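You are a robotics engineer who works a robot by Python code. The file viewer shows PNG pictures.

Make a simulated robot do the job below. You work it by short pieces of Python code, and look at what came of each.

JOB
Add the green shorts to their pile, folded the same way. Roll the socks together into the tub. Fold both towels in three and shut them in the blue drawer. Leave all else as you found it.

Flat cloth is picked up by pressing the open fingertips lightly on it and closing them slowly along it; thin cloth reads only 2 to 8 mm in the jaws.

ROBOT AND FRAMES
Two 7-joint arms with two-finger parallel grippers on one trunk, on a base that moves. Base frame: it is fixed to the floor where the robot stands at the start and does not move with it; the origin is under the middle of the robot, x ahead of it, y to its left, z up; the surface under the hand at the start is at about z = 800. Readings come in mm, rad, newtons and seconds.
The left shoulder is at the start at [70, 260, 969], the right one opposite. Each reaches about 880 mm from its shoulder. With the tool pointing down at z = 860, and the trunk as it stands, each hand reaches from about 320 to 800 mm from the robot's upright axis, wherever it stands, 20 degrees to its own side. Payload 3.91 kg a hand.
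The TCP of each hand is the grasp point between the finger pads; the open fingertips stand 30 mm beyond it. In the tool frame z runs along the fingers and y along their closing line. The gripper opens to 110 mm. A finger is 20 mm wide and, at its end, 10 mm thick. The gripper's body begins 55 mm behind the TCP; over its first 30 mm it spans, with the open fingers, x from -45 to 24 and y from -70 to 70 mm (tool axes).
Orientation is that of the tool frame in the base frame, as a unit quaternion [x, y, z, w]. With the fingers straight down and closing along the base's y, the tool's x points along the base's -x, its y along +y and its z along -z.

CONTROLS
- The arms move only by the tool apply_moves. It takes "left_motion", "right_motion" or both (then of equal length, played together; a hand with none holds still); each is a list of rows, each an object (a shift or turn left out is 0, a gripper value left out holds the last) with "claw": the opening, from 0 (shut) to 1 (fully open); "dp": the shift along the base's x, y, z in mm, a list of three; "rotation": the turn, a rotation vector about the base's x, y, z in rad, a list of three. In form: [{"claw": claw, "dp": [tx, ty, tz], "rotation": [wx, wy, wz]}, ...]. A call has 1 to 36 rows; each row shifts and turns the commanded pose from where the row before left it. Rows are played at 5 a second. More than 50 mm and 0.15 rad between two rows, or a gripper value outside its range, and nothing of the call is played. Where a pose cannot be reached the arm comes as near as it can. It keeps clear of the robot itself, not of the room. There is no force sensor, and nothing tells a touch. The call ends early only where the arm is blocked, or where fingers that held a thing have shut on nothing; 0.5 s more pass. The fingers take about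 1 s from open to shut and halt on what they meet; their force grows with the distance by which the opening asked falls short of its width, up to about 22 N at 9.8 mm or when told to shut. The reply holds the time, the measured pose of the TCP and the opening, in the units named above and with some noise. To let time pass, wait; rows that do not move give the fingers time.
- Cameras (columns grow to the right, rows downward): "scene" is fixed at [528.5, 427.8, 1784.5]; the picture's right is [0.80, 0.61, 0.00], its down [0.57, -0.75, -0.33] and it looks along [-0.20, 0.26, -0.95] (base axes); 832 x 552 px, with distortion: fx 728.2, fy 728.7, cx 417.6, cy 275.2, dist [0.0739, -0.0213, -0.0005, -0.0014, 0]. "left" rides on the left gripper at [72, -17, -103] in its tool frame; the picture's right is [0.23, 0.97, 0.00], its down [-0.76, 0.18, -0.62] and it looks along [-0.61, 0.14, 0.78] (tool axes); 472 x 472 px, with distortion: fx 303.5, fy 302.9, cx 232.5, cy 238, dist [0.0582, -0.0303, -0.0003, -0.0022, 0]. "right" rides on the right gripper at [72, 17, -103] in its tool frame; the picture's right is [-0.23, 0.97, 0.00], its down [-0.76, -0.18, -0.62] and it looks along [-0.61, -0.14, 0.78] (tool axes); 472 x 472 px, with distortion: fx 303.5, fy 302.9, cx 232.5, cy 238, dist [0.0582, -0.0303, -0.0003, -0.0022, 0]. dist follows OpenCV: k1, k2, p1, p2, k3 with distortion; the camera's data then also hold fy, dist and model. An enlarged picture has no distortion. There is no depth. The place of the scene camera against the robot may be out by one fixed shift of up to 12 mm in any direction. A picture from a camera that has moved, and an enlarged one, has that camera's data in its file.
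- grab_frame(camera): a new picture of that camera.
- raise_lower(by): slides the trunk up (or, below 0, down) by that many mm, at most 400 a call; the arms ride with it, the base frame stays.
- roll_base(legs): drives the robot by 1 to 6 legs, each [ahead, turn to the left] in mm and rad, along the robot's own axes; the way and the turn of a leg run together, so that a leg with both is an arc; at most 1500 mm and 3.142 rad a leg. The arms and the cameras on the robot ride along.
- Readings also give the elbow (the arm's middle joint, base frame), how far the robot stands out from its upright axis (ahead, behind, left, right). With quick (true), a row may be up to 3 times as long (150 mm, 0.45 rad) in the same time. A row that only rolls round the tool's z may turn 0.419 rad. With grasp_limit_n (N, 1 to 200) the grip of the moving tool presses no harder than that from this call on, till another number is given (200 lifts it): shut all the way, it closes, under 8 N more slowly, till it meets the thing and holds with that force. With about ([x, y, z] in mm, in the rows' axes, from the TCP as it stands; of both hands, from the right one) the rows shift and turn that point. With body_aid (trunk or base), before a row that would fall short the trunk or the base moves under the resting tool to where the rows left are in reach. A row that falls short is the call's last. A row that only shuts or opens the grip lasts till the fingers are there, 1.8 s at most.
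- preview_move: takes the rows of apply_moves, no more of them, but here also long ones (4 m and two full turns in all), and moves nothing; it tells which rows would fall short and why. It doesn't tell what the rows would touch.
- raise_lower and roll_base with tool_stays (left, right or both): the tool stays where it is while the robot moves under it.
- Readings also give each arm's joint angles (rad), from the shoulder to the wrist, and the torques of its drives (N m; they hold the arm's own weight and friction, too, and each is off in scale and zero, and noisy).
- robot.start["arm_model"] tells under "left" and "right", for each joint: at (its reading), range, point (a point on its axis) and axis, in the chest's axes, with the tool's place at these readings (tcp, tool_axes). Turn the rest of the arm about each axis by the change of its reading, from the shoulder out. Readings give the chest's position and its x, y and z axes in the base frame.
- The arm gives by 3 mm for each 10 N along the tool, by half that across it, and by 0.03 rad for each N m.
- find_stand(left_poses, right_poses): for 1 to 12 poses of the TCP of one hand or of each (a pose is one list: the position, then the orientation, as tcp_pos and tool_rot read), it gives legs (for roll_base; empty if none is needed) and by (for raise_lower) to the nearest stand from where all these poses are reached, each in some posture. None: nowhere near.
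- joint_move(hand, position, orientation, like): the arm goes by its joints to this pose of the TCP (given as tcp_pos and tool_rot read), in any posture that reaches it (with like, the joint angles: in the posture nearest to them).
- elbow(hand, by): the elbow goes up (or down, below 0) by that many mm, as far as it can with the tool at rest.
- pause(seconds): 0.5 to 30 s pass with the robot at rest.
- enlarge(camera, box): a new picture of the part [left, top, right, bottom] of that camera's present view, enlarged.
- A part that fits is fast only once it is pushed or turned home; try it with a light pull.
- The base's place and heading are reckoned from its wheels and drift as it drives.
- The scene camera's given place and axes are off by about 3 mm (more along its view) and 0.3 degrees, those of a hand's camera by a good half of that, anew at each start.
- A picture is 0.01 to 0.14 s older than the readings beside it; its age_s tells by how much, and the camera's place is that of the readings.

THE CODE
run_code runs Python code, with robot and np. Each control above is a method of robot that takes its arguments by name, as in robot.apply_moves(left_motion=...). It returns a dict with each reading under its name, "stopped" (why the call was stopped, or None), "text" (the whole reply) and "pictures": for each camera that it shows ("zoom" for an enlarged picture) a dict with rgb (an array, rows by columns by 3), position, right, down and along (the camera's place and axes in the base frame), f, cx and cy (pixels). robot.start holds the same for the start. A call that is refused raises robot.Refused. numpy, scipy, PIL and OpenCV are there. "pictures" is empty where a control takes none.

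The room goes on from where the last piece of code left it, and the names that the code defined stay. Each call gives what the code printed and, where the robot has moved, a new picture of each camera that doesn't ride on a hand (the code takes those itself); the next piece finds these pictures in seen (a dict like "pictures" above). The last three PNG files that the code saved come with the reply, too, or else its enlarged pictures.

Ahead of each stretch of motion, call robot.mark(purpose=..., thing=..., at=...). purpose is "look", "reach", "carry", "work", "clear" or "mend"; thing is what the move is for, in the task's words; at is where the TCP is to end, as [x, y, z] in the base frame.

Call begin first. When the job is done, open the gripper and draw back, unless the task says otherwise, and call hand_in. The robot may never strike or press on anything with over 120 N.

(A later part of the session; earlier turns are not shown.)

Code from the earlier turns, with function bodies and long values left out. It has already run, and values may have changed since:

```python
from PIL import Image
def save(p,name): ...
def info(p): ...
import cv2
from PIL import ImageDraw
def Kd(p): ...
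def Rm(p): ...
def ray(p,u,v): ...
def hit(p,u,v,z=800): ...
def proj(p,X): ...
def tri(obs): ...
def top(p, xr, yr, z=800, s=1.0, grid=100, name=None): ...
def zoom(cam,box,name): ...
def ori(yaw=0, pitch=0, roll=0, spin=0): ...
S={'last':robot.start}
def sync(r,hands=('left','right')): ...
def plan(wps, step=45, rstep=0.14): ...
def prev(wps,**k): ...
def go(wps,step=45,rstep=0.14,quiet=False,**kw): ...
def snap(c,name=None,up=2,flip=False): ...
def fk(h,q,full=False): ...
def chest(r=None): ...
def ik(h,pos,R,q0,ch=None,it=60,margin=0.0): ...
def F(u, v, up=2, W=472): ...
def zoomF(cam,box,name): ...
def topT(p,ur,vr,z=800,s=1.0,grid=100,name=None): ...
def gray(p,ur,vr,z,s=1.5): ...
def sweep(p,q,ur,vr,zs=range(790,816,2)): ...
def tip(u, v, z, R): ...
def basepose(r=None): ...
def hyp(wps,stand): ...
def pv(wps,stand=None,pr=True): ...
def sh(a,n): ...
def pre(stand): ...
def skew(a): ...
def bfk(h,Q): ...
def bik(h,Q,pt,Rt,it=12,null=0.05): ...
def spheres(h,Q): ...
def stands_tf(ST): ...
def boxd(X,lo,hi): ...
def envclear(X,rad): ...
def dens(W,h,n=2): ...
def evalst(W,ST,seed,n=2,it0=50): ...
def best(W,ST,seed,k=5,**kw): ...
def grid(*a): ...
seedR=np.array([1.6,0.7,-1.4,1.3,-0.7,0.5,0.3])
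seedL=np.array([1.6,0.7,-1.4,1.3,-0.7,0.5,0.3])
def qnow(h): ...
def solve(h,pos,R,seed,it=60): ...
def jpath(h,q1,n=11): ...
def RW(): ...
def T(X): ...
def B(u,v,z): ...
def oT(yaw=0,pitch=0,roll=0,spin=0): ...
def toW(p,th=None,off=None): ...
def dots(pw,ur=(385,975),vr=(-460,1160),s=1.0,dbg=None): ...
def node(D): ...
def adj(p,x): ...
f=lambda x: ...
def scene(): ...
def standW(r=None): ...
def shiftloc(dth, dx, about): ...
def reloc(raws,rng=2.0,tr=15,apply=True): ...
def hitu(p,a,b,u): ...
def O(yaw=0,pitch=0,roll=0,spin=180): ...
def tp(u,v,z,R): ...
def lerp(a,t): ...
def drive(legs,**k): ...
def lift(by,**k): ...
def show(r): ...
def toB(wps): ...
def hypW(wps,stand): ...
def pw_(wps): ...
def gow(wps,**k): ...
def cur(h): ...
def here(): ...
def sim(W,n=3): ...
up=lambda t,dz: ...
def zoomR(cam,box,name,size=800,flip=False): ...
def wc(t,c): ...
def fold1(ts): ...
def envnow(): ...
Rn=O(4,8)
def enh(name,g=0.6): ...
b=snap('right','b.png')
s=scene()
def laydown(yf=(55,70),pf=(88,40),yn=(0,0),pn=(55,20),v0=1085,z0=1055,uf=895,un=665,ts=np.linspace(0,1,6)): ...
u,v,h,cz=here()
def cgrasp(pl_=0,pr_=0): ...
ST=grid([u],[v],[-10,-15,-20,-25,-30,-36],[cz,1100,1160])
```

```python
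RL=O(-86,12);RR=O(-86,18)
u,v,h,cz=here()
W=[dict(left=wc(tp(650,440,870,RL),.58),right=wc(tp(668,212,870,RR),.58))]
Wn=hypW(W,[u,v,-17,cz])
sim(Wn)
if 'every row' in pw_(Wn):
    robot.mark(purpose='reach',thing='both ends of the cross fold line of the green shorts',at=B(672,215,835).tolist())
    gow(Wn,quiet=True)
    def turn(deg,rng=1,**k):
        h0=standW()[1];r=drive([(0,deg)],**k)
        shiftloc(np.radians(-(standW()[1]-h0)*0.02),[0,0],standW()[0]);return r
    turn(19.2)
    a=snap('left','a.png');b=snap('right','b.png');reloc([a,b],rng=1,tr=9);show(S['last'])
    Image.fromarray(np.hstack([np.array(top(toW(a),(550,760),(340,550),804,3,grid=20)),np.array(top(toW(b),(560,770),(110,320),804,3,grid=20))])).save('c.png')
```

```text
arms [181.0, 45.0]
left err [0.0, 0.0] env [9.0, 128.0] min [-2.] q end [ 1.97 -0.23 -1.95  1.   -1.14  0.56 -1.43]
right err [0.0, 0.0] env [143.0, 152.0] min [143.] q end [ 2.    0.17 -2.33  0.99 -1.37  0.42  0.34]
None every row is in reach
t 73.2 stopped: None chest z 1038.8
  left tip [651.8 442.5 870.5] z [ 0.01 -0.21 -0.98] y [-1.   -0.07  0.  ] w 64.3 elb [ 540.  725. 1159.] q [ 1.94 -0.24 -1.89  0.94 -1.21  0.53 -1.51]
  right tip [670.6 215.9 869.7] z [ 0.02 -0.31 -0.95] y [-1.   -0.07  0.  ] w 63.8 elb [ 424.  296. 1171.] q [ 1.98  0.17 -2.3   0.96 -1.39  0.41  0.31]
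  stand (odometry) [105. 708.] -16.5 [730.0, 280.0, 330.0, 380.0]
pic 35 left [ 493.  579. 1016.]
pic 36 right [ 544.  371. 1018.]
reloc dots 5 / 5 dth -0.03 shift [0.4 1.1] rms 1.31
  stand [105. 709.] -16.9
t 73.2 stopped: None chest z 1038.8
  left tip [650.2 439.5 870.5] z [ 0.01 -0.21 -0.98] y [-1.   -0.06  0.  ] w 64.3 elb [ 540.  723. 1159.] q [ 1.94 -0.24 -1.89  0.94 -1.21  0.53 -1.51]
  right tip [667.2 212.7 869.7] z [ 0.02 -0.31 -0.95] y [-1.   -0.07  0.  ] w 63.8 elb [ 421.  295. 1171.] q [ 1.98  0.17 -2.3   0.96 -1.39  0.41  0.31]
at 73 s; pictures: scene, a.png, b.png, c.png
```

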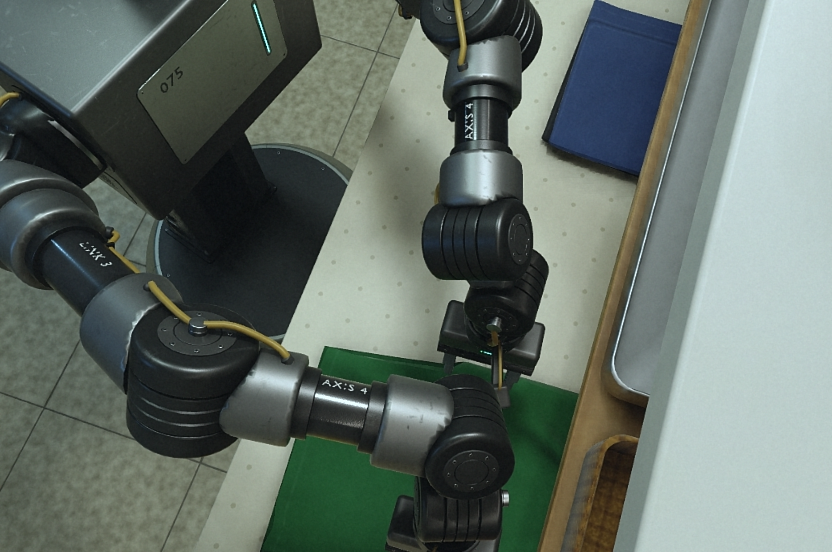

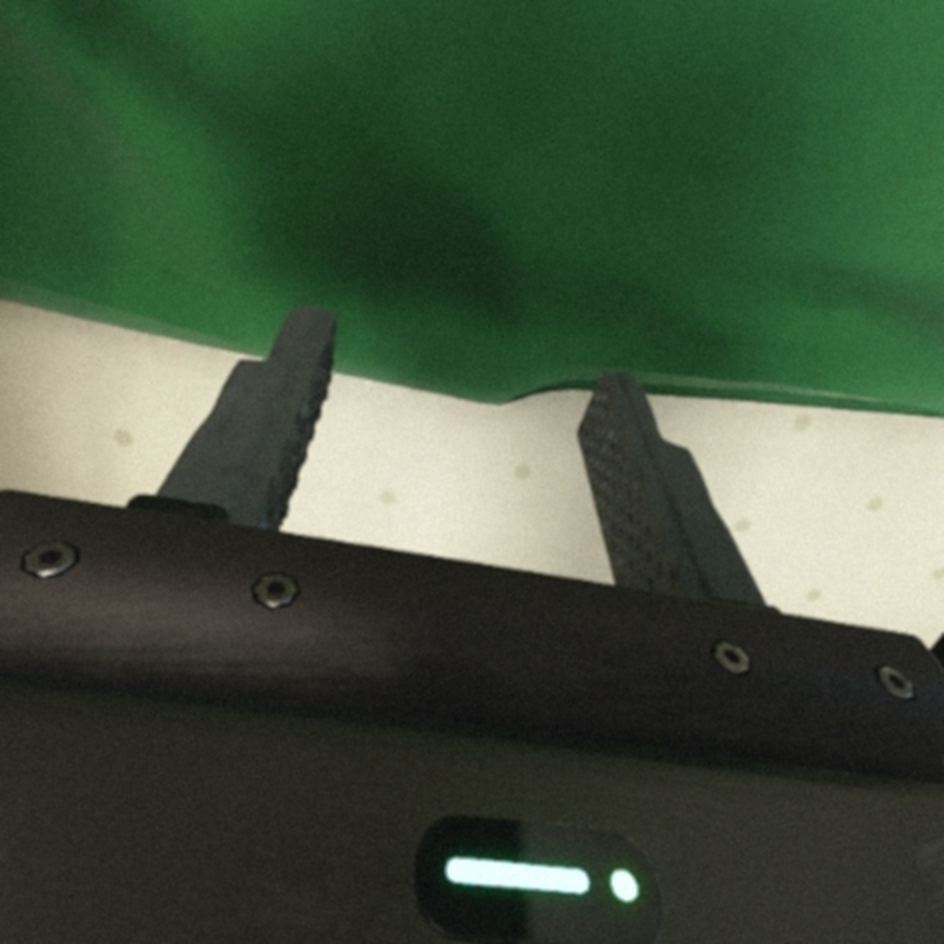

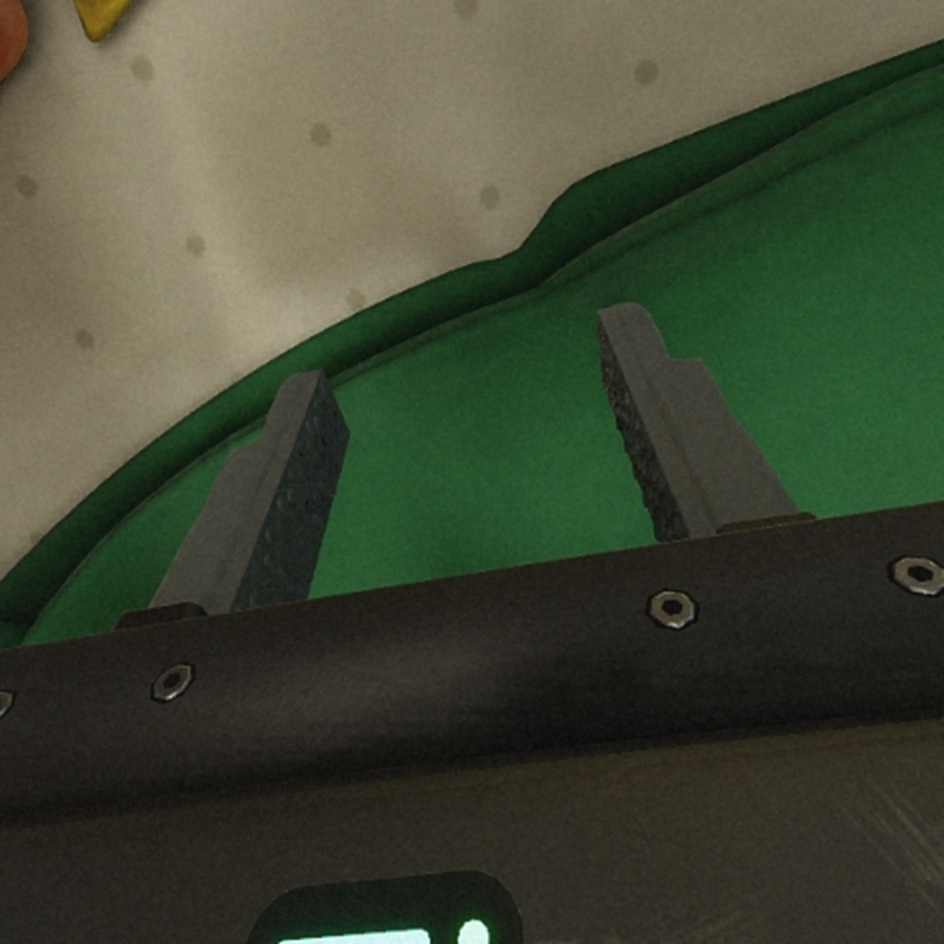

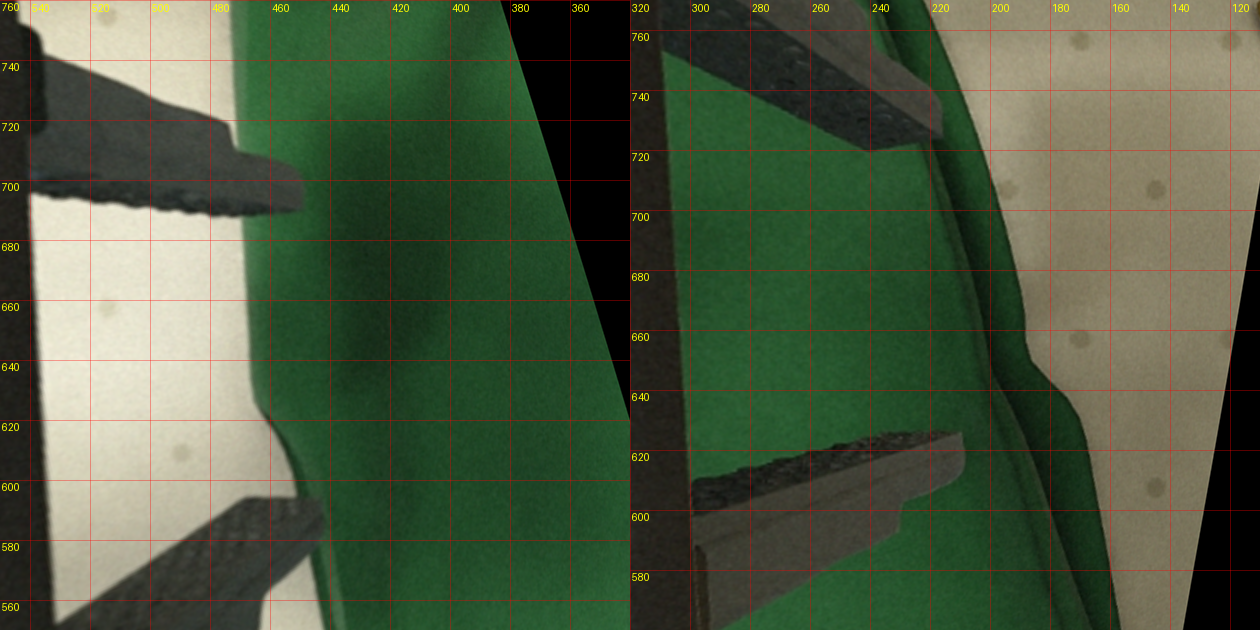

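```python
RR=O(-83,18)
gow([dict(left=tp(653,437,818,RL),right=tp(672,218,818,RR)),dict(left=tp(653,437,802.2,RL),right=tp(672,218,803.2,RR),n=2),
     dict(left=(None,None,0),right=(None,None,0),n=8),dict(left=(None,None,0),right=(None,None,0),n=1)])
a=snap('left','a.png');b=snap('right','b.png')
zoomR('right',[140,80,320,260],'c.png')
```

```text
t 82.2 stopped: None chest z 1038.9
  left tip [652.9 436.2 806.9] z [ 0.02 -0.21 -0.98] y [-1.   -0.07 -0.  ] w 10.5 elb [ 552.  721. 1118.] q [ 1.82 -0.23 -1.92  0.96 -1.14  0.42 -1.48]
  right tip [671.7 219.  807.4] z [ 0.04 -0.31 -0.95] y [-0.99 -0.12 -0.  ] w 8.4 elb [ 428.  283. 1137.] q [ 1.89  0.2  -2.26  1.02 -1.3   0.29  0.36]
pic 37 left [496. 577. 953.]
pic 38 right [547. 378. 956.]
at 82 s; pictures: scene, a.png, b.png, c.png
```

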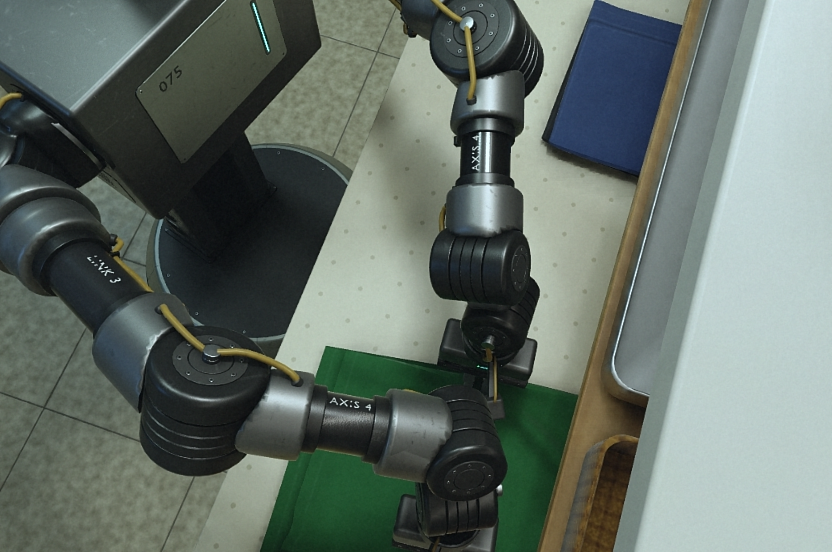

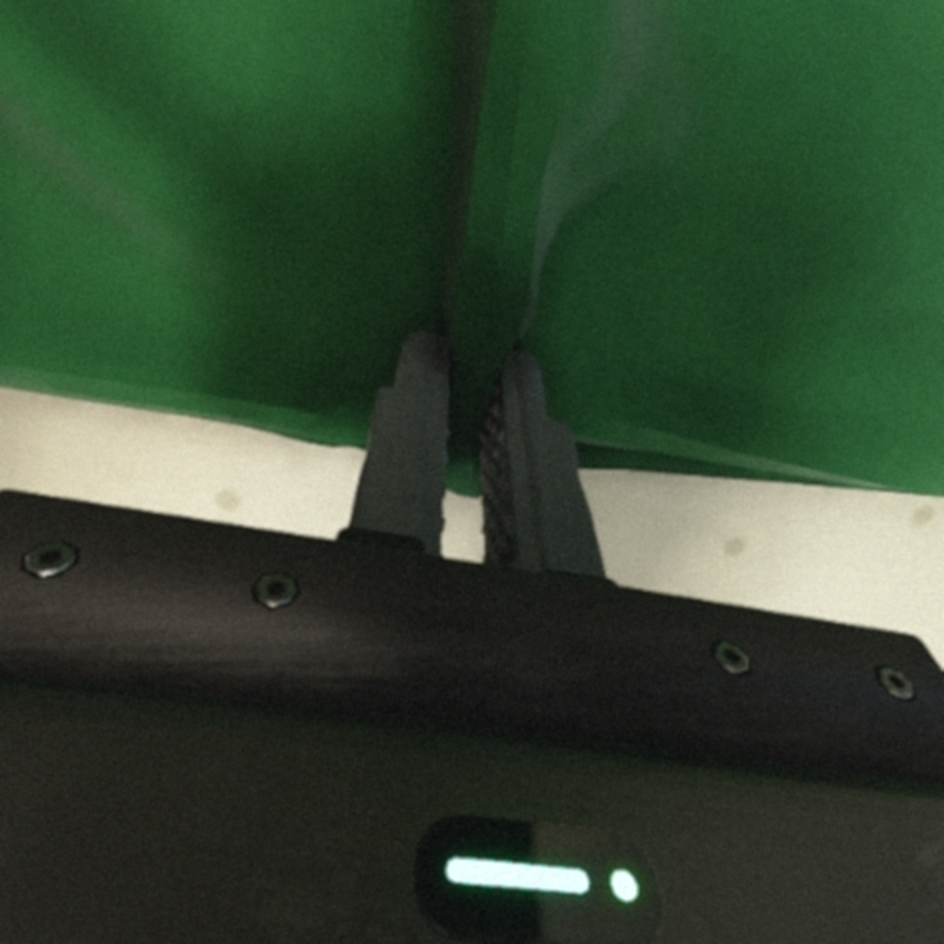

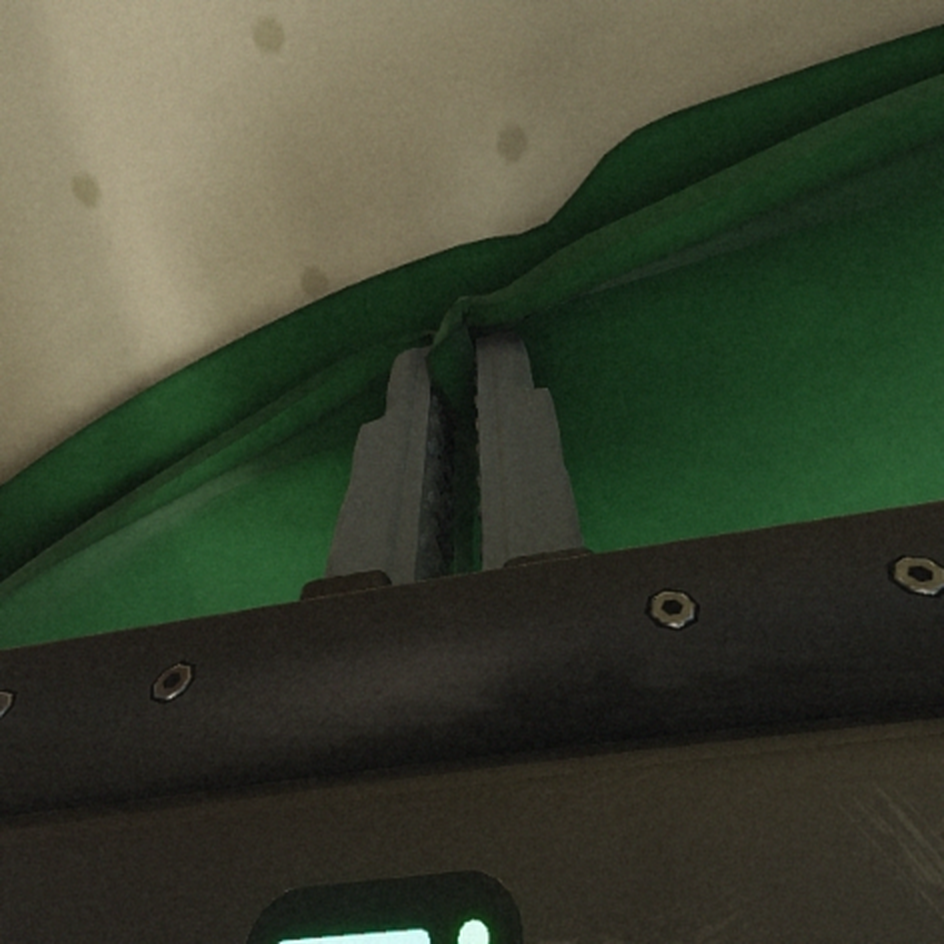

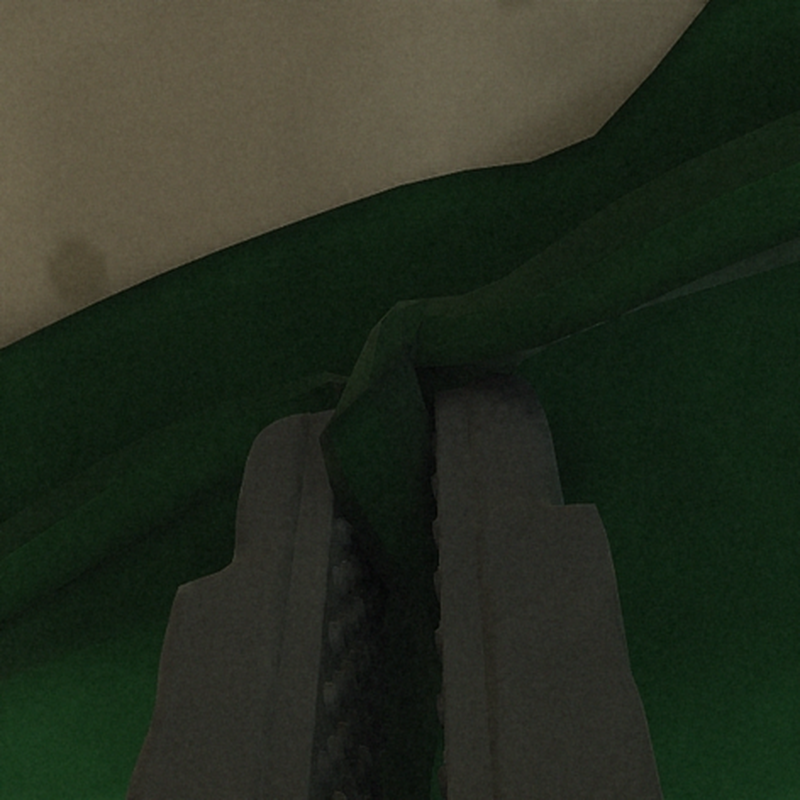

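```python
robot.mark(purpose='mend',thing='grip the green shorts anew so that the lower leg is caught too',at=B(672,195,835).tolist())
RR=O(-78,24)
gow([dict(left=(None,None,.1),right=tp(672,219,810,O(-83,18))+(0,),n=1),dict(left=(None,None,.58),right=(None,None,.58),n=5),
     dict(left=tp(653,439,815,RL),right=tp(672,215,818,O(-81,20)),n=1),
     dict(left=tp(657,452,822,RL),right=tp(672,192,822,RR),n=2)])
a=snap('left','a.png');b=snap('right','b.png')
Image.fromarray(np.hstack([np.array(top(toW(a),(550,760),(340,550),804,3,grid=20)),np.array(top(toW(b),(560,770),(110,320),803,3,grid=20))])).save('c.png')
```

```text
t 90.1 stopped: None chest z 1038.8
  left tip [657.5 451.5 822.5] z [ 0.01 -0.21 -0.98] y [-1.   -0.07 -0.  ] w 64.0 elb [ 560.  738. 1131.] q [ 1.85 -0.18 -1.9   1.02 -1.16  0.42 -1.48]
  right tip [671.6 191.8 822.5] z [ 0.08 -0.4  -0.91] y [-0.98 -0.21  0.  ] w 63.4 elb [ 419.  274. 1150.] q [ 1.92  0.22 -2.3   1.09 -1.29  0.2   0.3 ]
pic 39 left [496. 593. 968.]
pic 40 right [551. 366. 973.]
at 90 s; pictures: scene, a.png, b.png, c.png
```

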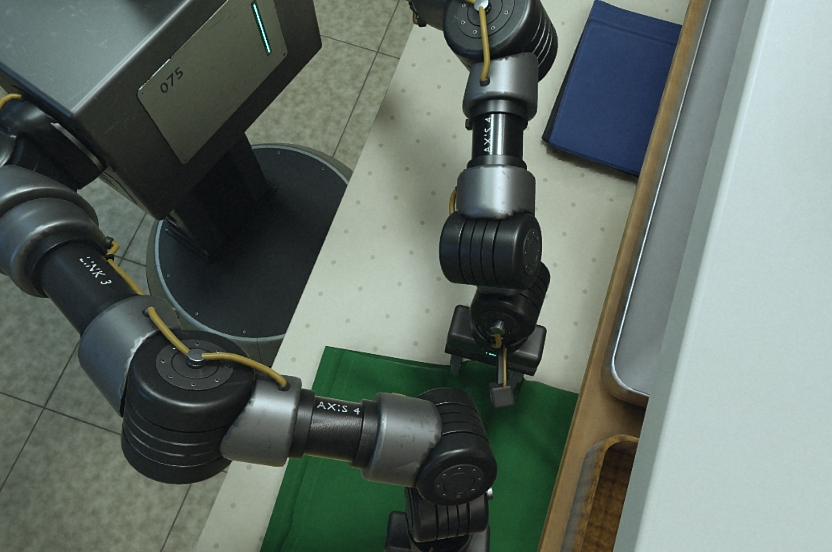

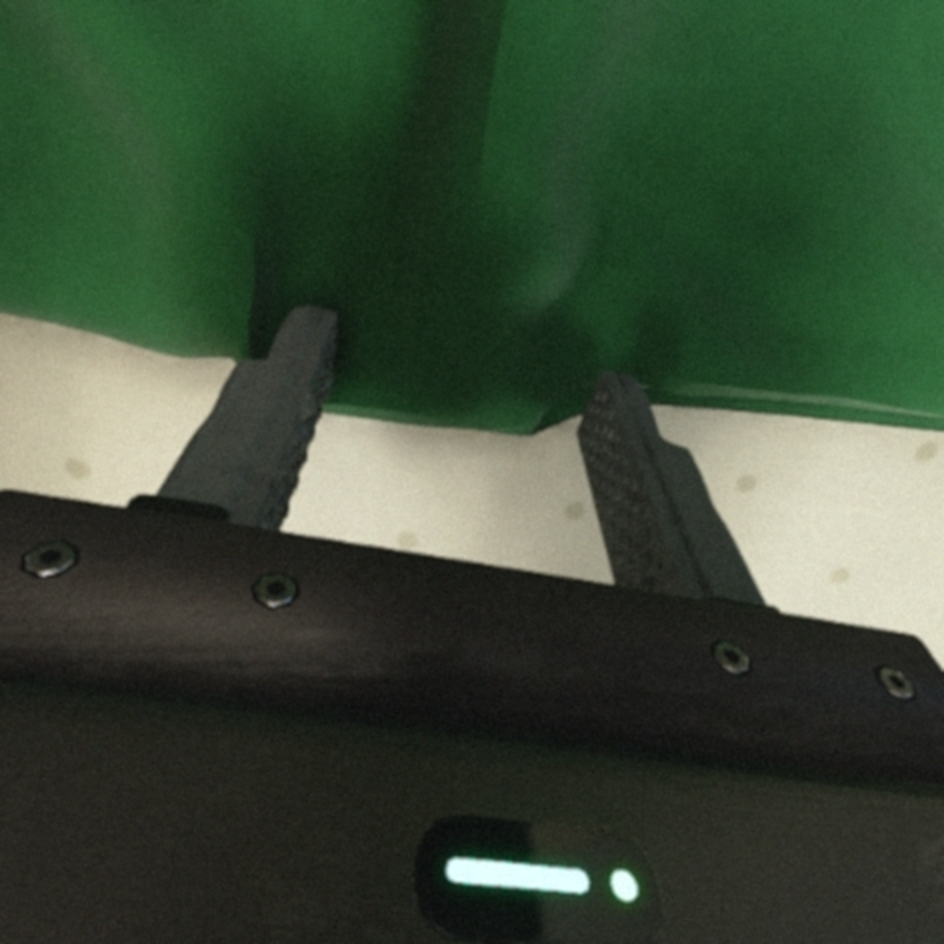

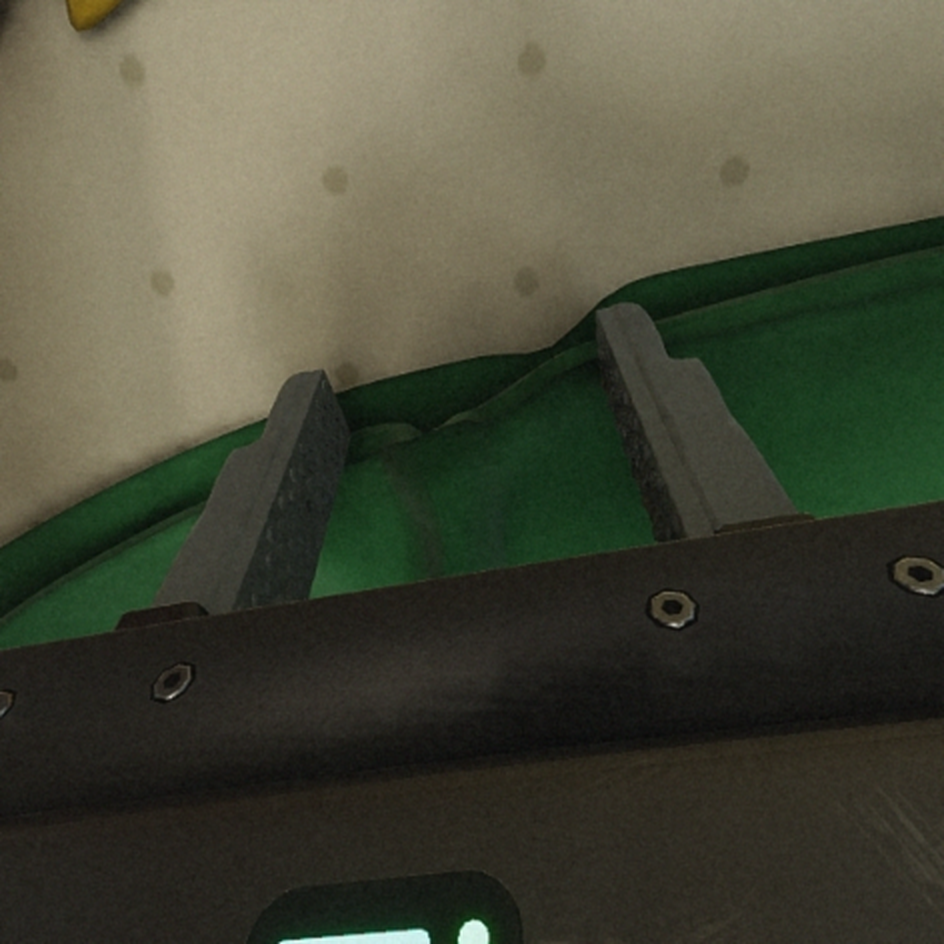

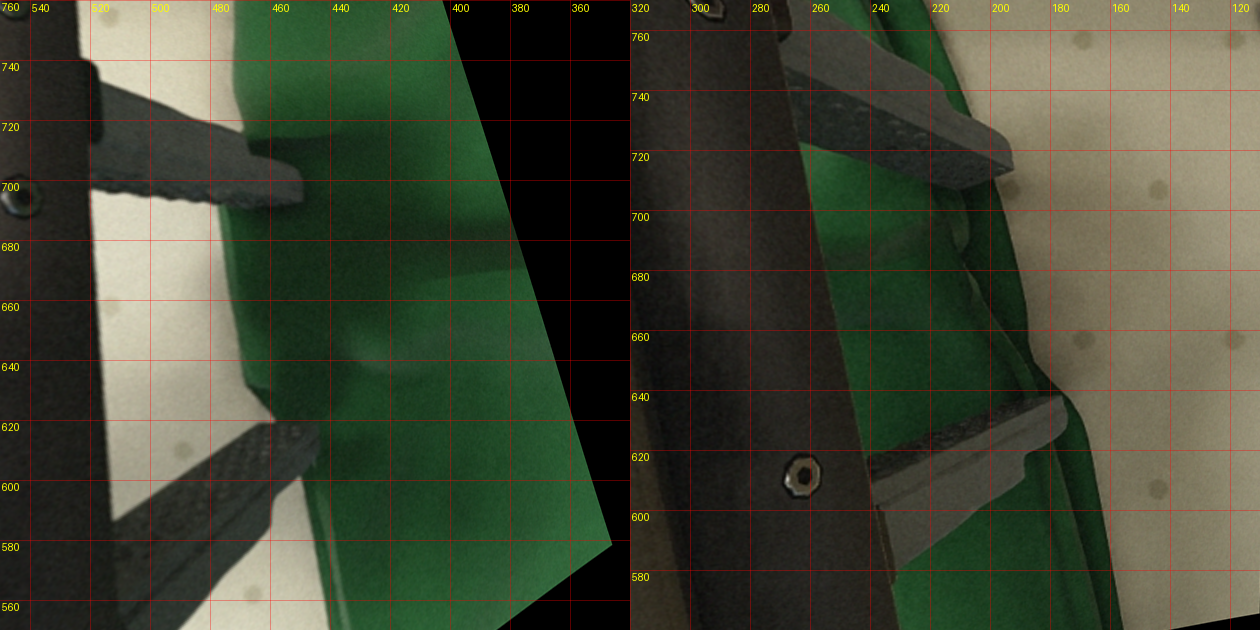

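```python
RR=O(-71,26)
gow([dict(left=tp(664,453,814,RL),right=tp(674.5,187,814,RR),n=1),dict(left=tp(664,453,802.4,RL),right=tp(674.5,187,803.2,RR),n=2),
     dict(left=(None,None,0),right=(None,None,0),n=8),dict(left=(None,None,0),right=(None,None,0),n=1)])
a=snap('left','a.png');b=snap('right','b.png')
zoomR('right',[140,80,320,260],'c.png');enh('c.png')
```

```text
t 94.9 stopped: None chest z 1038.9
  left tip [662.7 452.7 806.5] z [ 0.02 -0.21 -0.98] y [-1.   -0.07 -0.01] w 10.5 elb [ 562.  736. 1120.] q [ 1.82 -0.19 -1.92  1.   -1.14  0.41 -1.49]
  right tip [672.3 186.2 807.2] z [ 0.14 -0.42 -0.9 ] y [-0.95 -0.32  0.  ] w 2.1 elb [ 414.  260. 1146.] q [ 1.92  0.26 -2.3   1.19 -1.23  0.1   0.26]
pic 41 left [500. 596. 952.]
pic 42 right [552. 365. 958.]
at 95 s; pictures: scene, a.png, b.png, c.png
```

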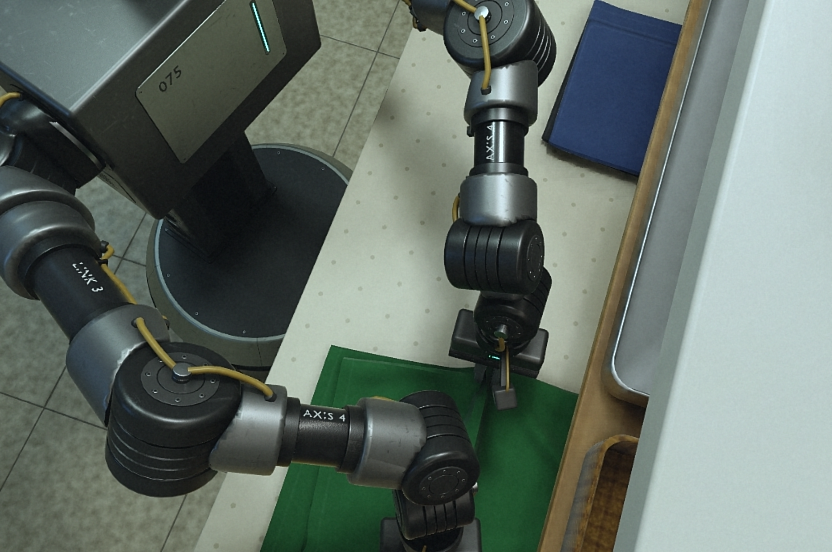

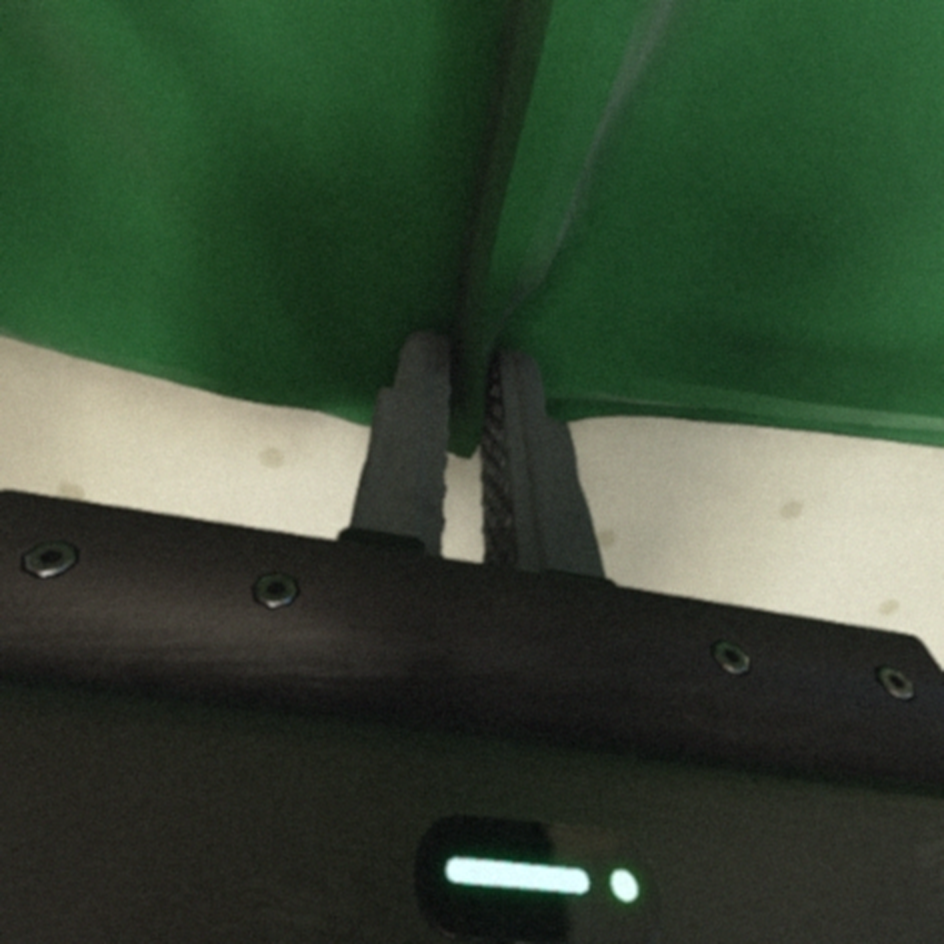

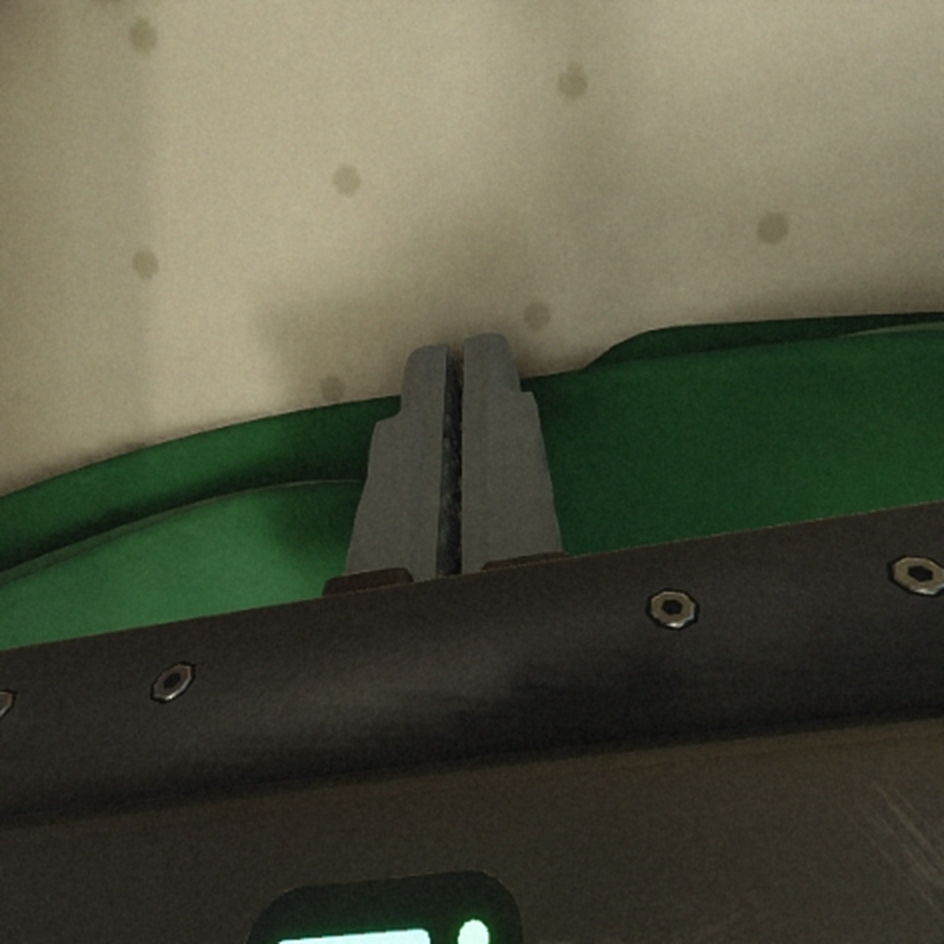

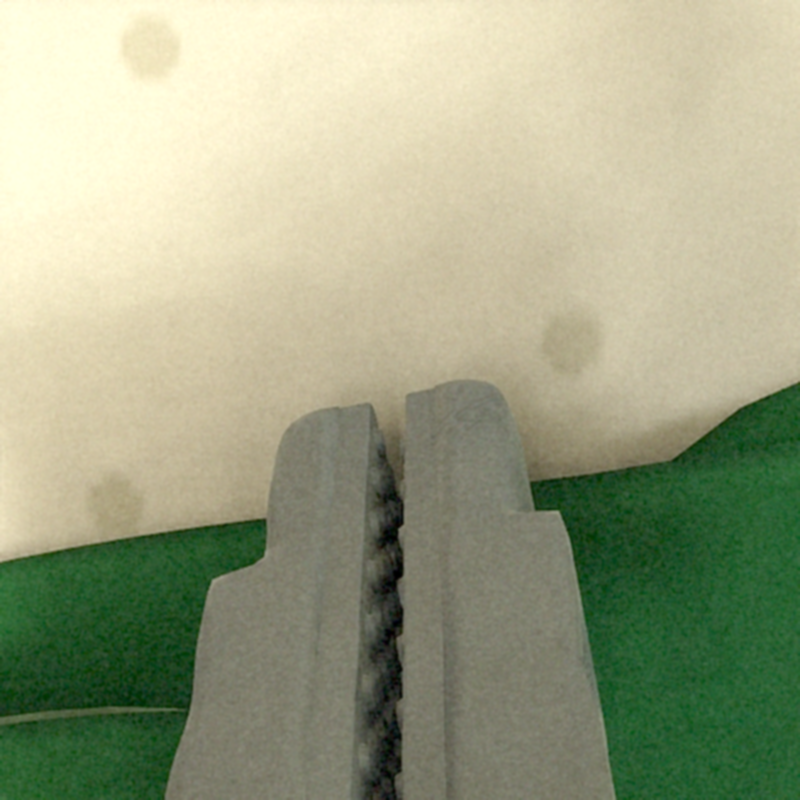

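```python
gow([dict(right=tp(672,192,816,RR),n=1),dict(right=tp(666,228,820,RR),n=3)])
b=snap('right','b.png')
top(toW(b),(560,770),(110,320),803,3,grid=20,name='c.png')
```

```text
t 96.9 stopped: None chest z 1038.8
  left tip [663.  452.6 806.4] z [ 0.02 -0.21 -0.98] y [-1.   -0.07 -0.01] w 10.5 elb [ 561.  736. 1120.] q [ 1.82 -0.19 -1.92  1.   -1.14  0.41 -1.49]
  right tip [666.  228.3 820.5] z [ 0.14 -0.42 -0.9 ] y [-0.95 -0.33 -0.  ] w 2.1 elb [ 415.  275. 1162.] q [ 1.96  0.23 -2.27  1.3  -1.27  0.1   0.37]
pic 43 right [533. 402. 972.]
at 97 s; pictures: scene, b.png, c.png
```

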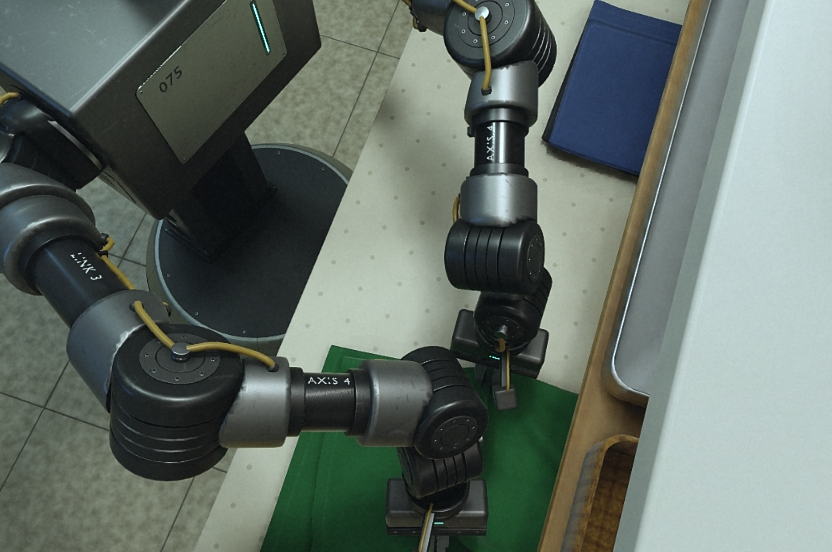

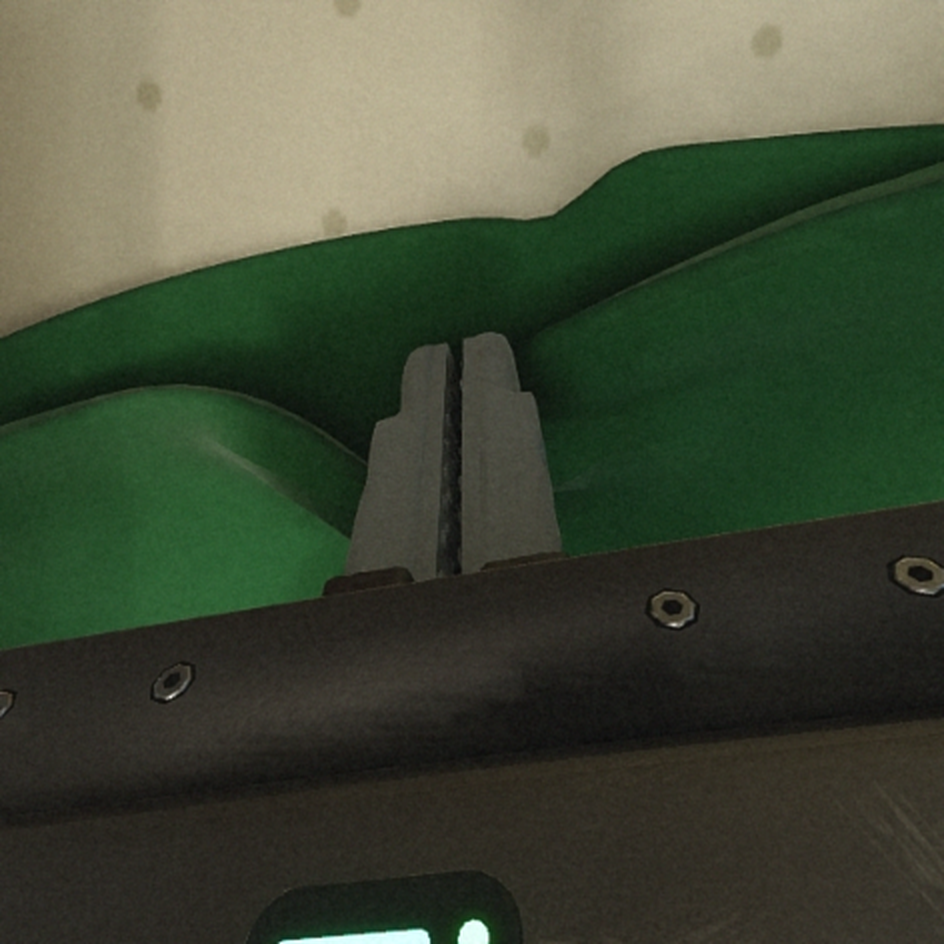

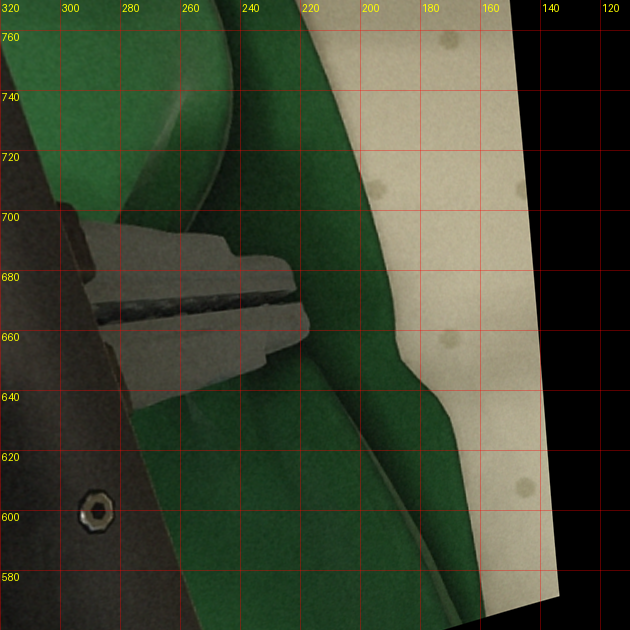

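```python
RR=O(-76,20)
gow([dict(right=tp(666,230,820,O(-71,26))+(.2,),n=2),dict(right=tp(681,203,818,RR)+(.45,),n=3)])
b=snap('right','b.png')
im=top(toW(b),(560,770),(110,320),803,3,grid=20)
def drawtips(im,ur,vr,s,tipc,R,w):
    d=ImageDraw.Draw(im);M=R.as_matrix()
    for sg in(1,-1):
        P_=[np.array(tipc)+M@np.array([x,sg*y,0]) for x,y in[(-10,w/2),(10,w/2),(10,w/2+10),(-10,w/2+10),(-10,w/2)]]
        d.line([((vr[1]-p[1])*s,(ur[1]-p[0])*s) for p in P_],fill=(0,255,255),width=1)
    return im
drawtips(im,(560,770),(110,320),3,(681,205,803),RR,50).save('c.png')
```

```text
t 98.7 stopped: None chest z 1038.8
  left tip [662.9 452.6 806.4] z [ 0.02 -0.21 -0.98] y [-1.   -0.07 -0.  ] w 10.5 elb [ 561.  736. 1120.] q [ 1.82 -0.18 -1.92  1.   -1.14  0.41 -1.49]
  right tip [680.3 203.3 817.6] z [ 0.08 -0.33 -0.94] y [-0.97 -0.24  0.  ] w 49.4 elb [ 424.  280. 1144.] q [ 1.91  0.21 -2.3   1.02 -1.26  0.28  0.23]
pic 44 right [562. 370. 967.]
at 99 s; pictures: scene, b.png, c.png
```

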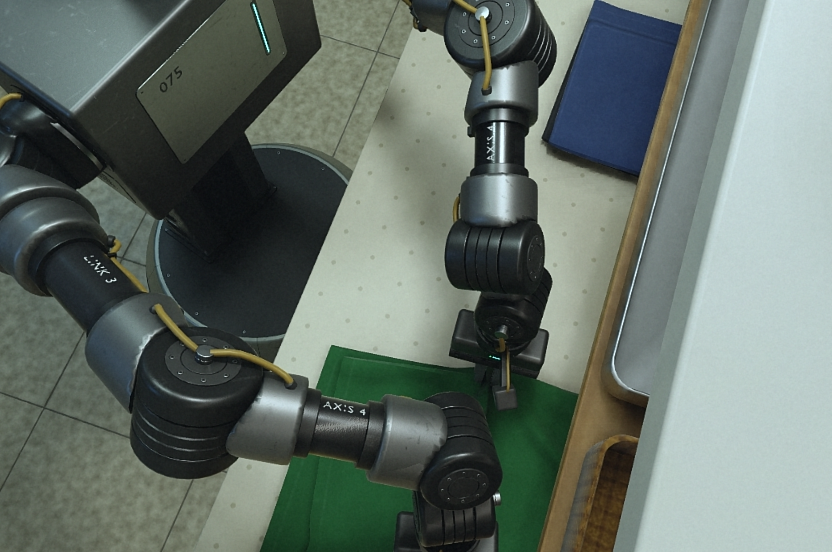

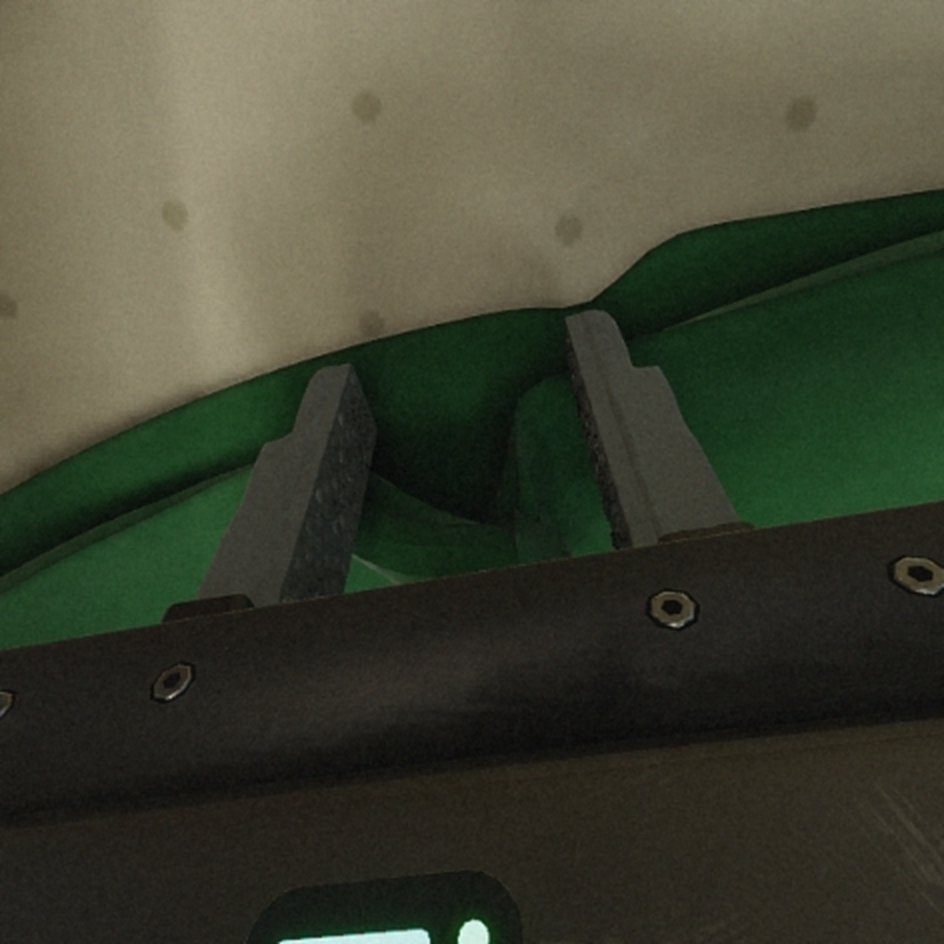

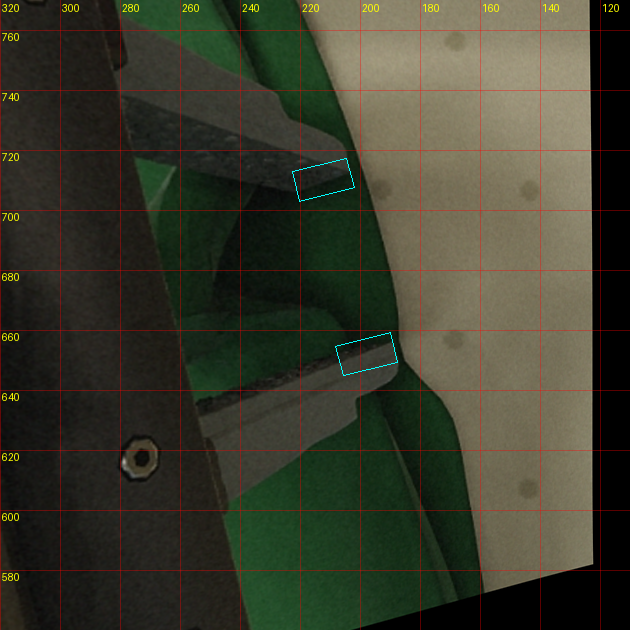

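```python
gow([dict(right=tp(688,184,814,RR),n=1),dict(right=tp(688,183,806.5,RR),n=1),dict(right=tp(682,205,806.5,RR),n=3),dict(right=tp(682,205,802.4,RR),n=2)])
b=snap('right','b.png')
```

```text
t 100.5 stopped: None chest z 1038.9
  left tip [662.8 452.6 806.5] z [ 0.02 -0.21 -0.98] y [-1.   -0.07 -0.01] w 10.3 elb [ 562.  736. 1120.] q [ 1.82 -0.19 -1.92  1.   -1.14  0.41 -1.49]
  right tip [682.  204.2 805.7] z [ 0.08 -0.33 -0.94] y [-0.97 -0.24 -0.  ] w 49.4 elb [ 427.  280. 1135.] q [ 1.88  0.2  -2.29  1.01 -1.26  0.26  0.24]
pic 45 right [563. 372. 956.]
at 101 s; pictures: scene, b.png
```

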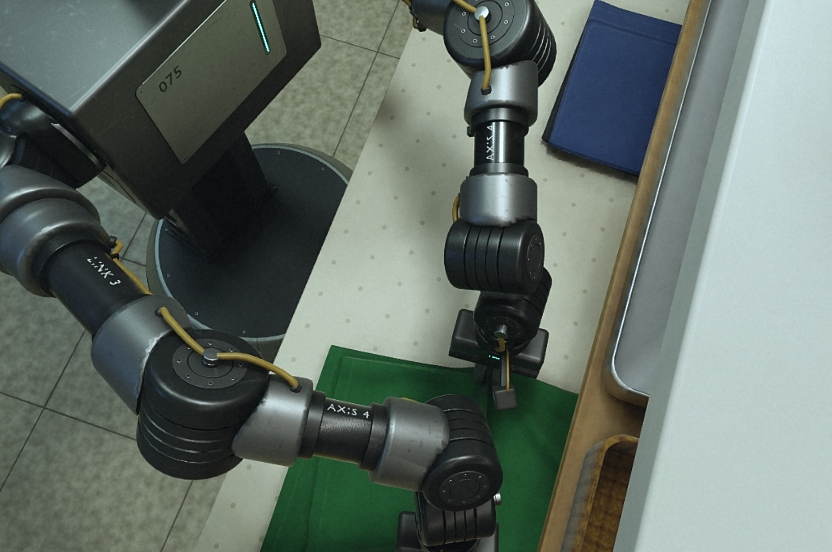

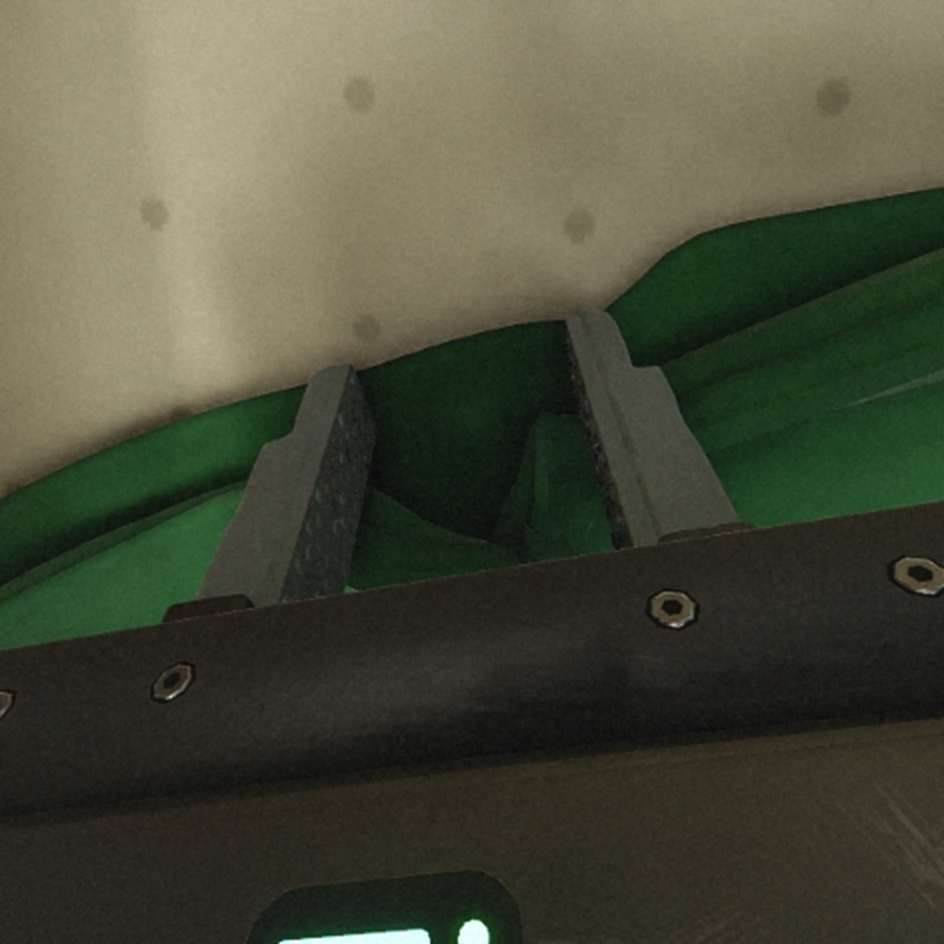

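```python
gow([dict(right=(None,None,0),n=7),dict(right=(None,None,0),n=1)])
b=snap('right','b.png')
```

```text
t 103.8 stopped: None chest z 1038.8
  left tip [662.8 452.7 806.5] z [ 0.02 -0.21 -0.98] y [-1.   -0.07 -0.01] w 10.3 elb [ 562.  736. 1120.] q [ 1.82 -0.18 -1.92  1.   -1.14  0.41 -1.49]
  right tip [682.1 205.6 805.8] z [ 0.09 -0.33 -0.94] y [-0.97 -0.24 -0.01] w 10.7 elb [ 426.  278. 1136.] q [ 1.88  0.21 -2.28  1.03 -1.25  0.25  0.25]
pic 46 right [562. 373. 956.]
at 104 s; pictures: scene, b.png
```

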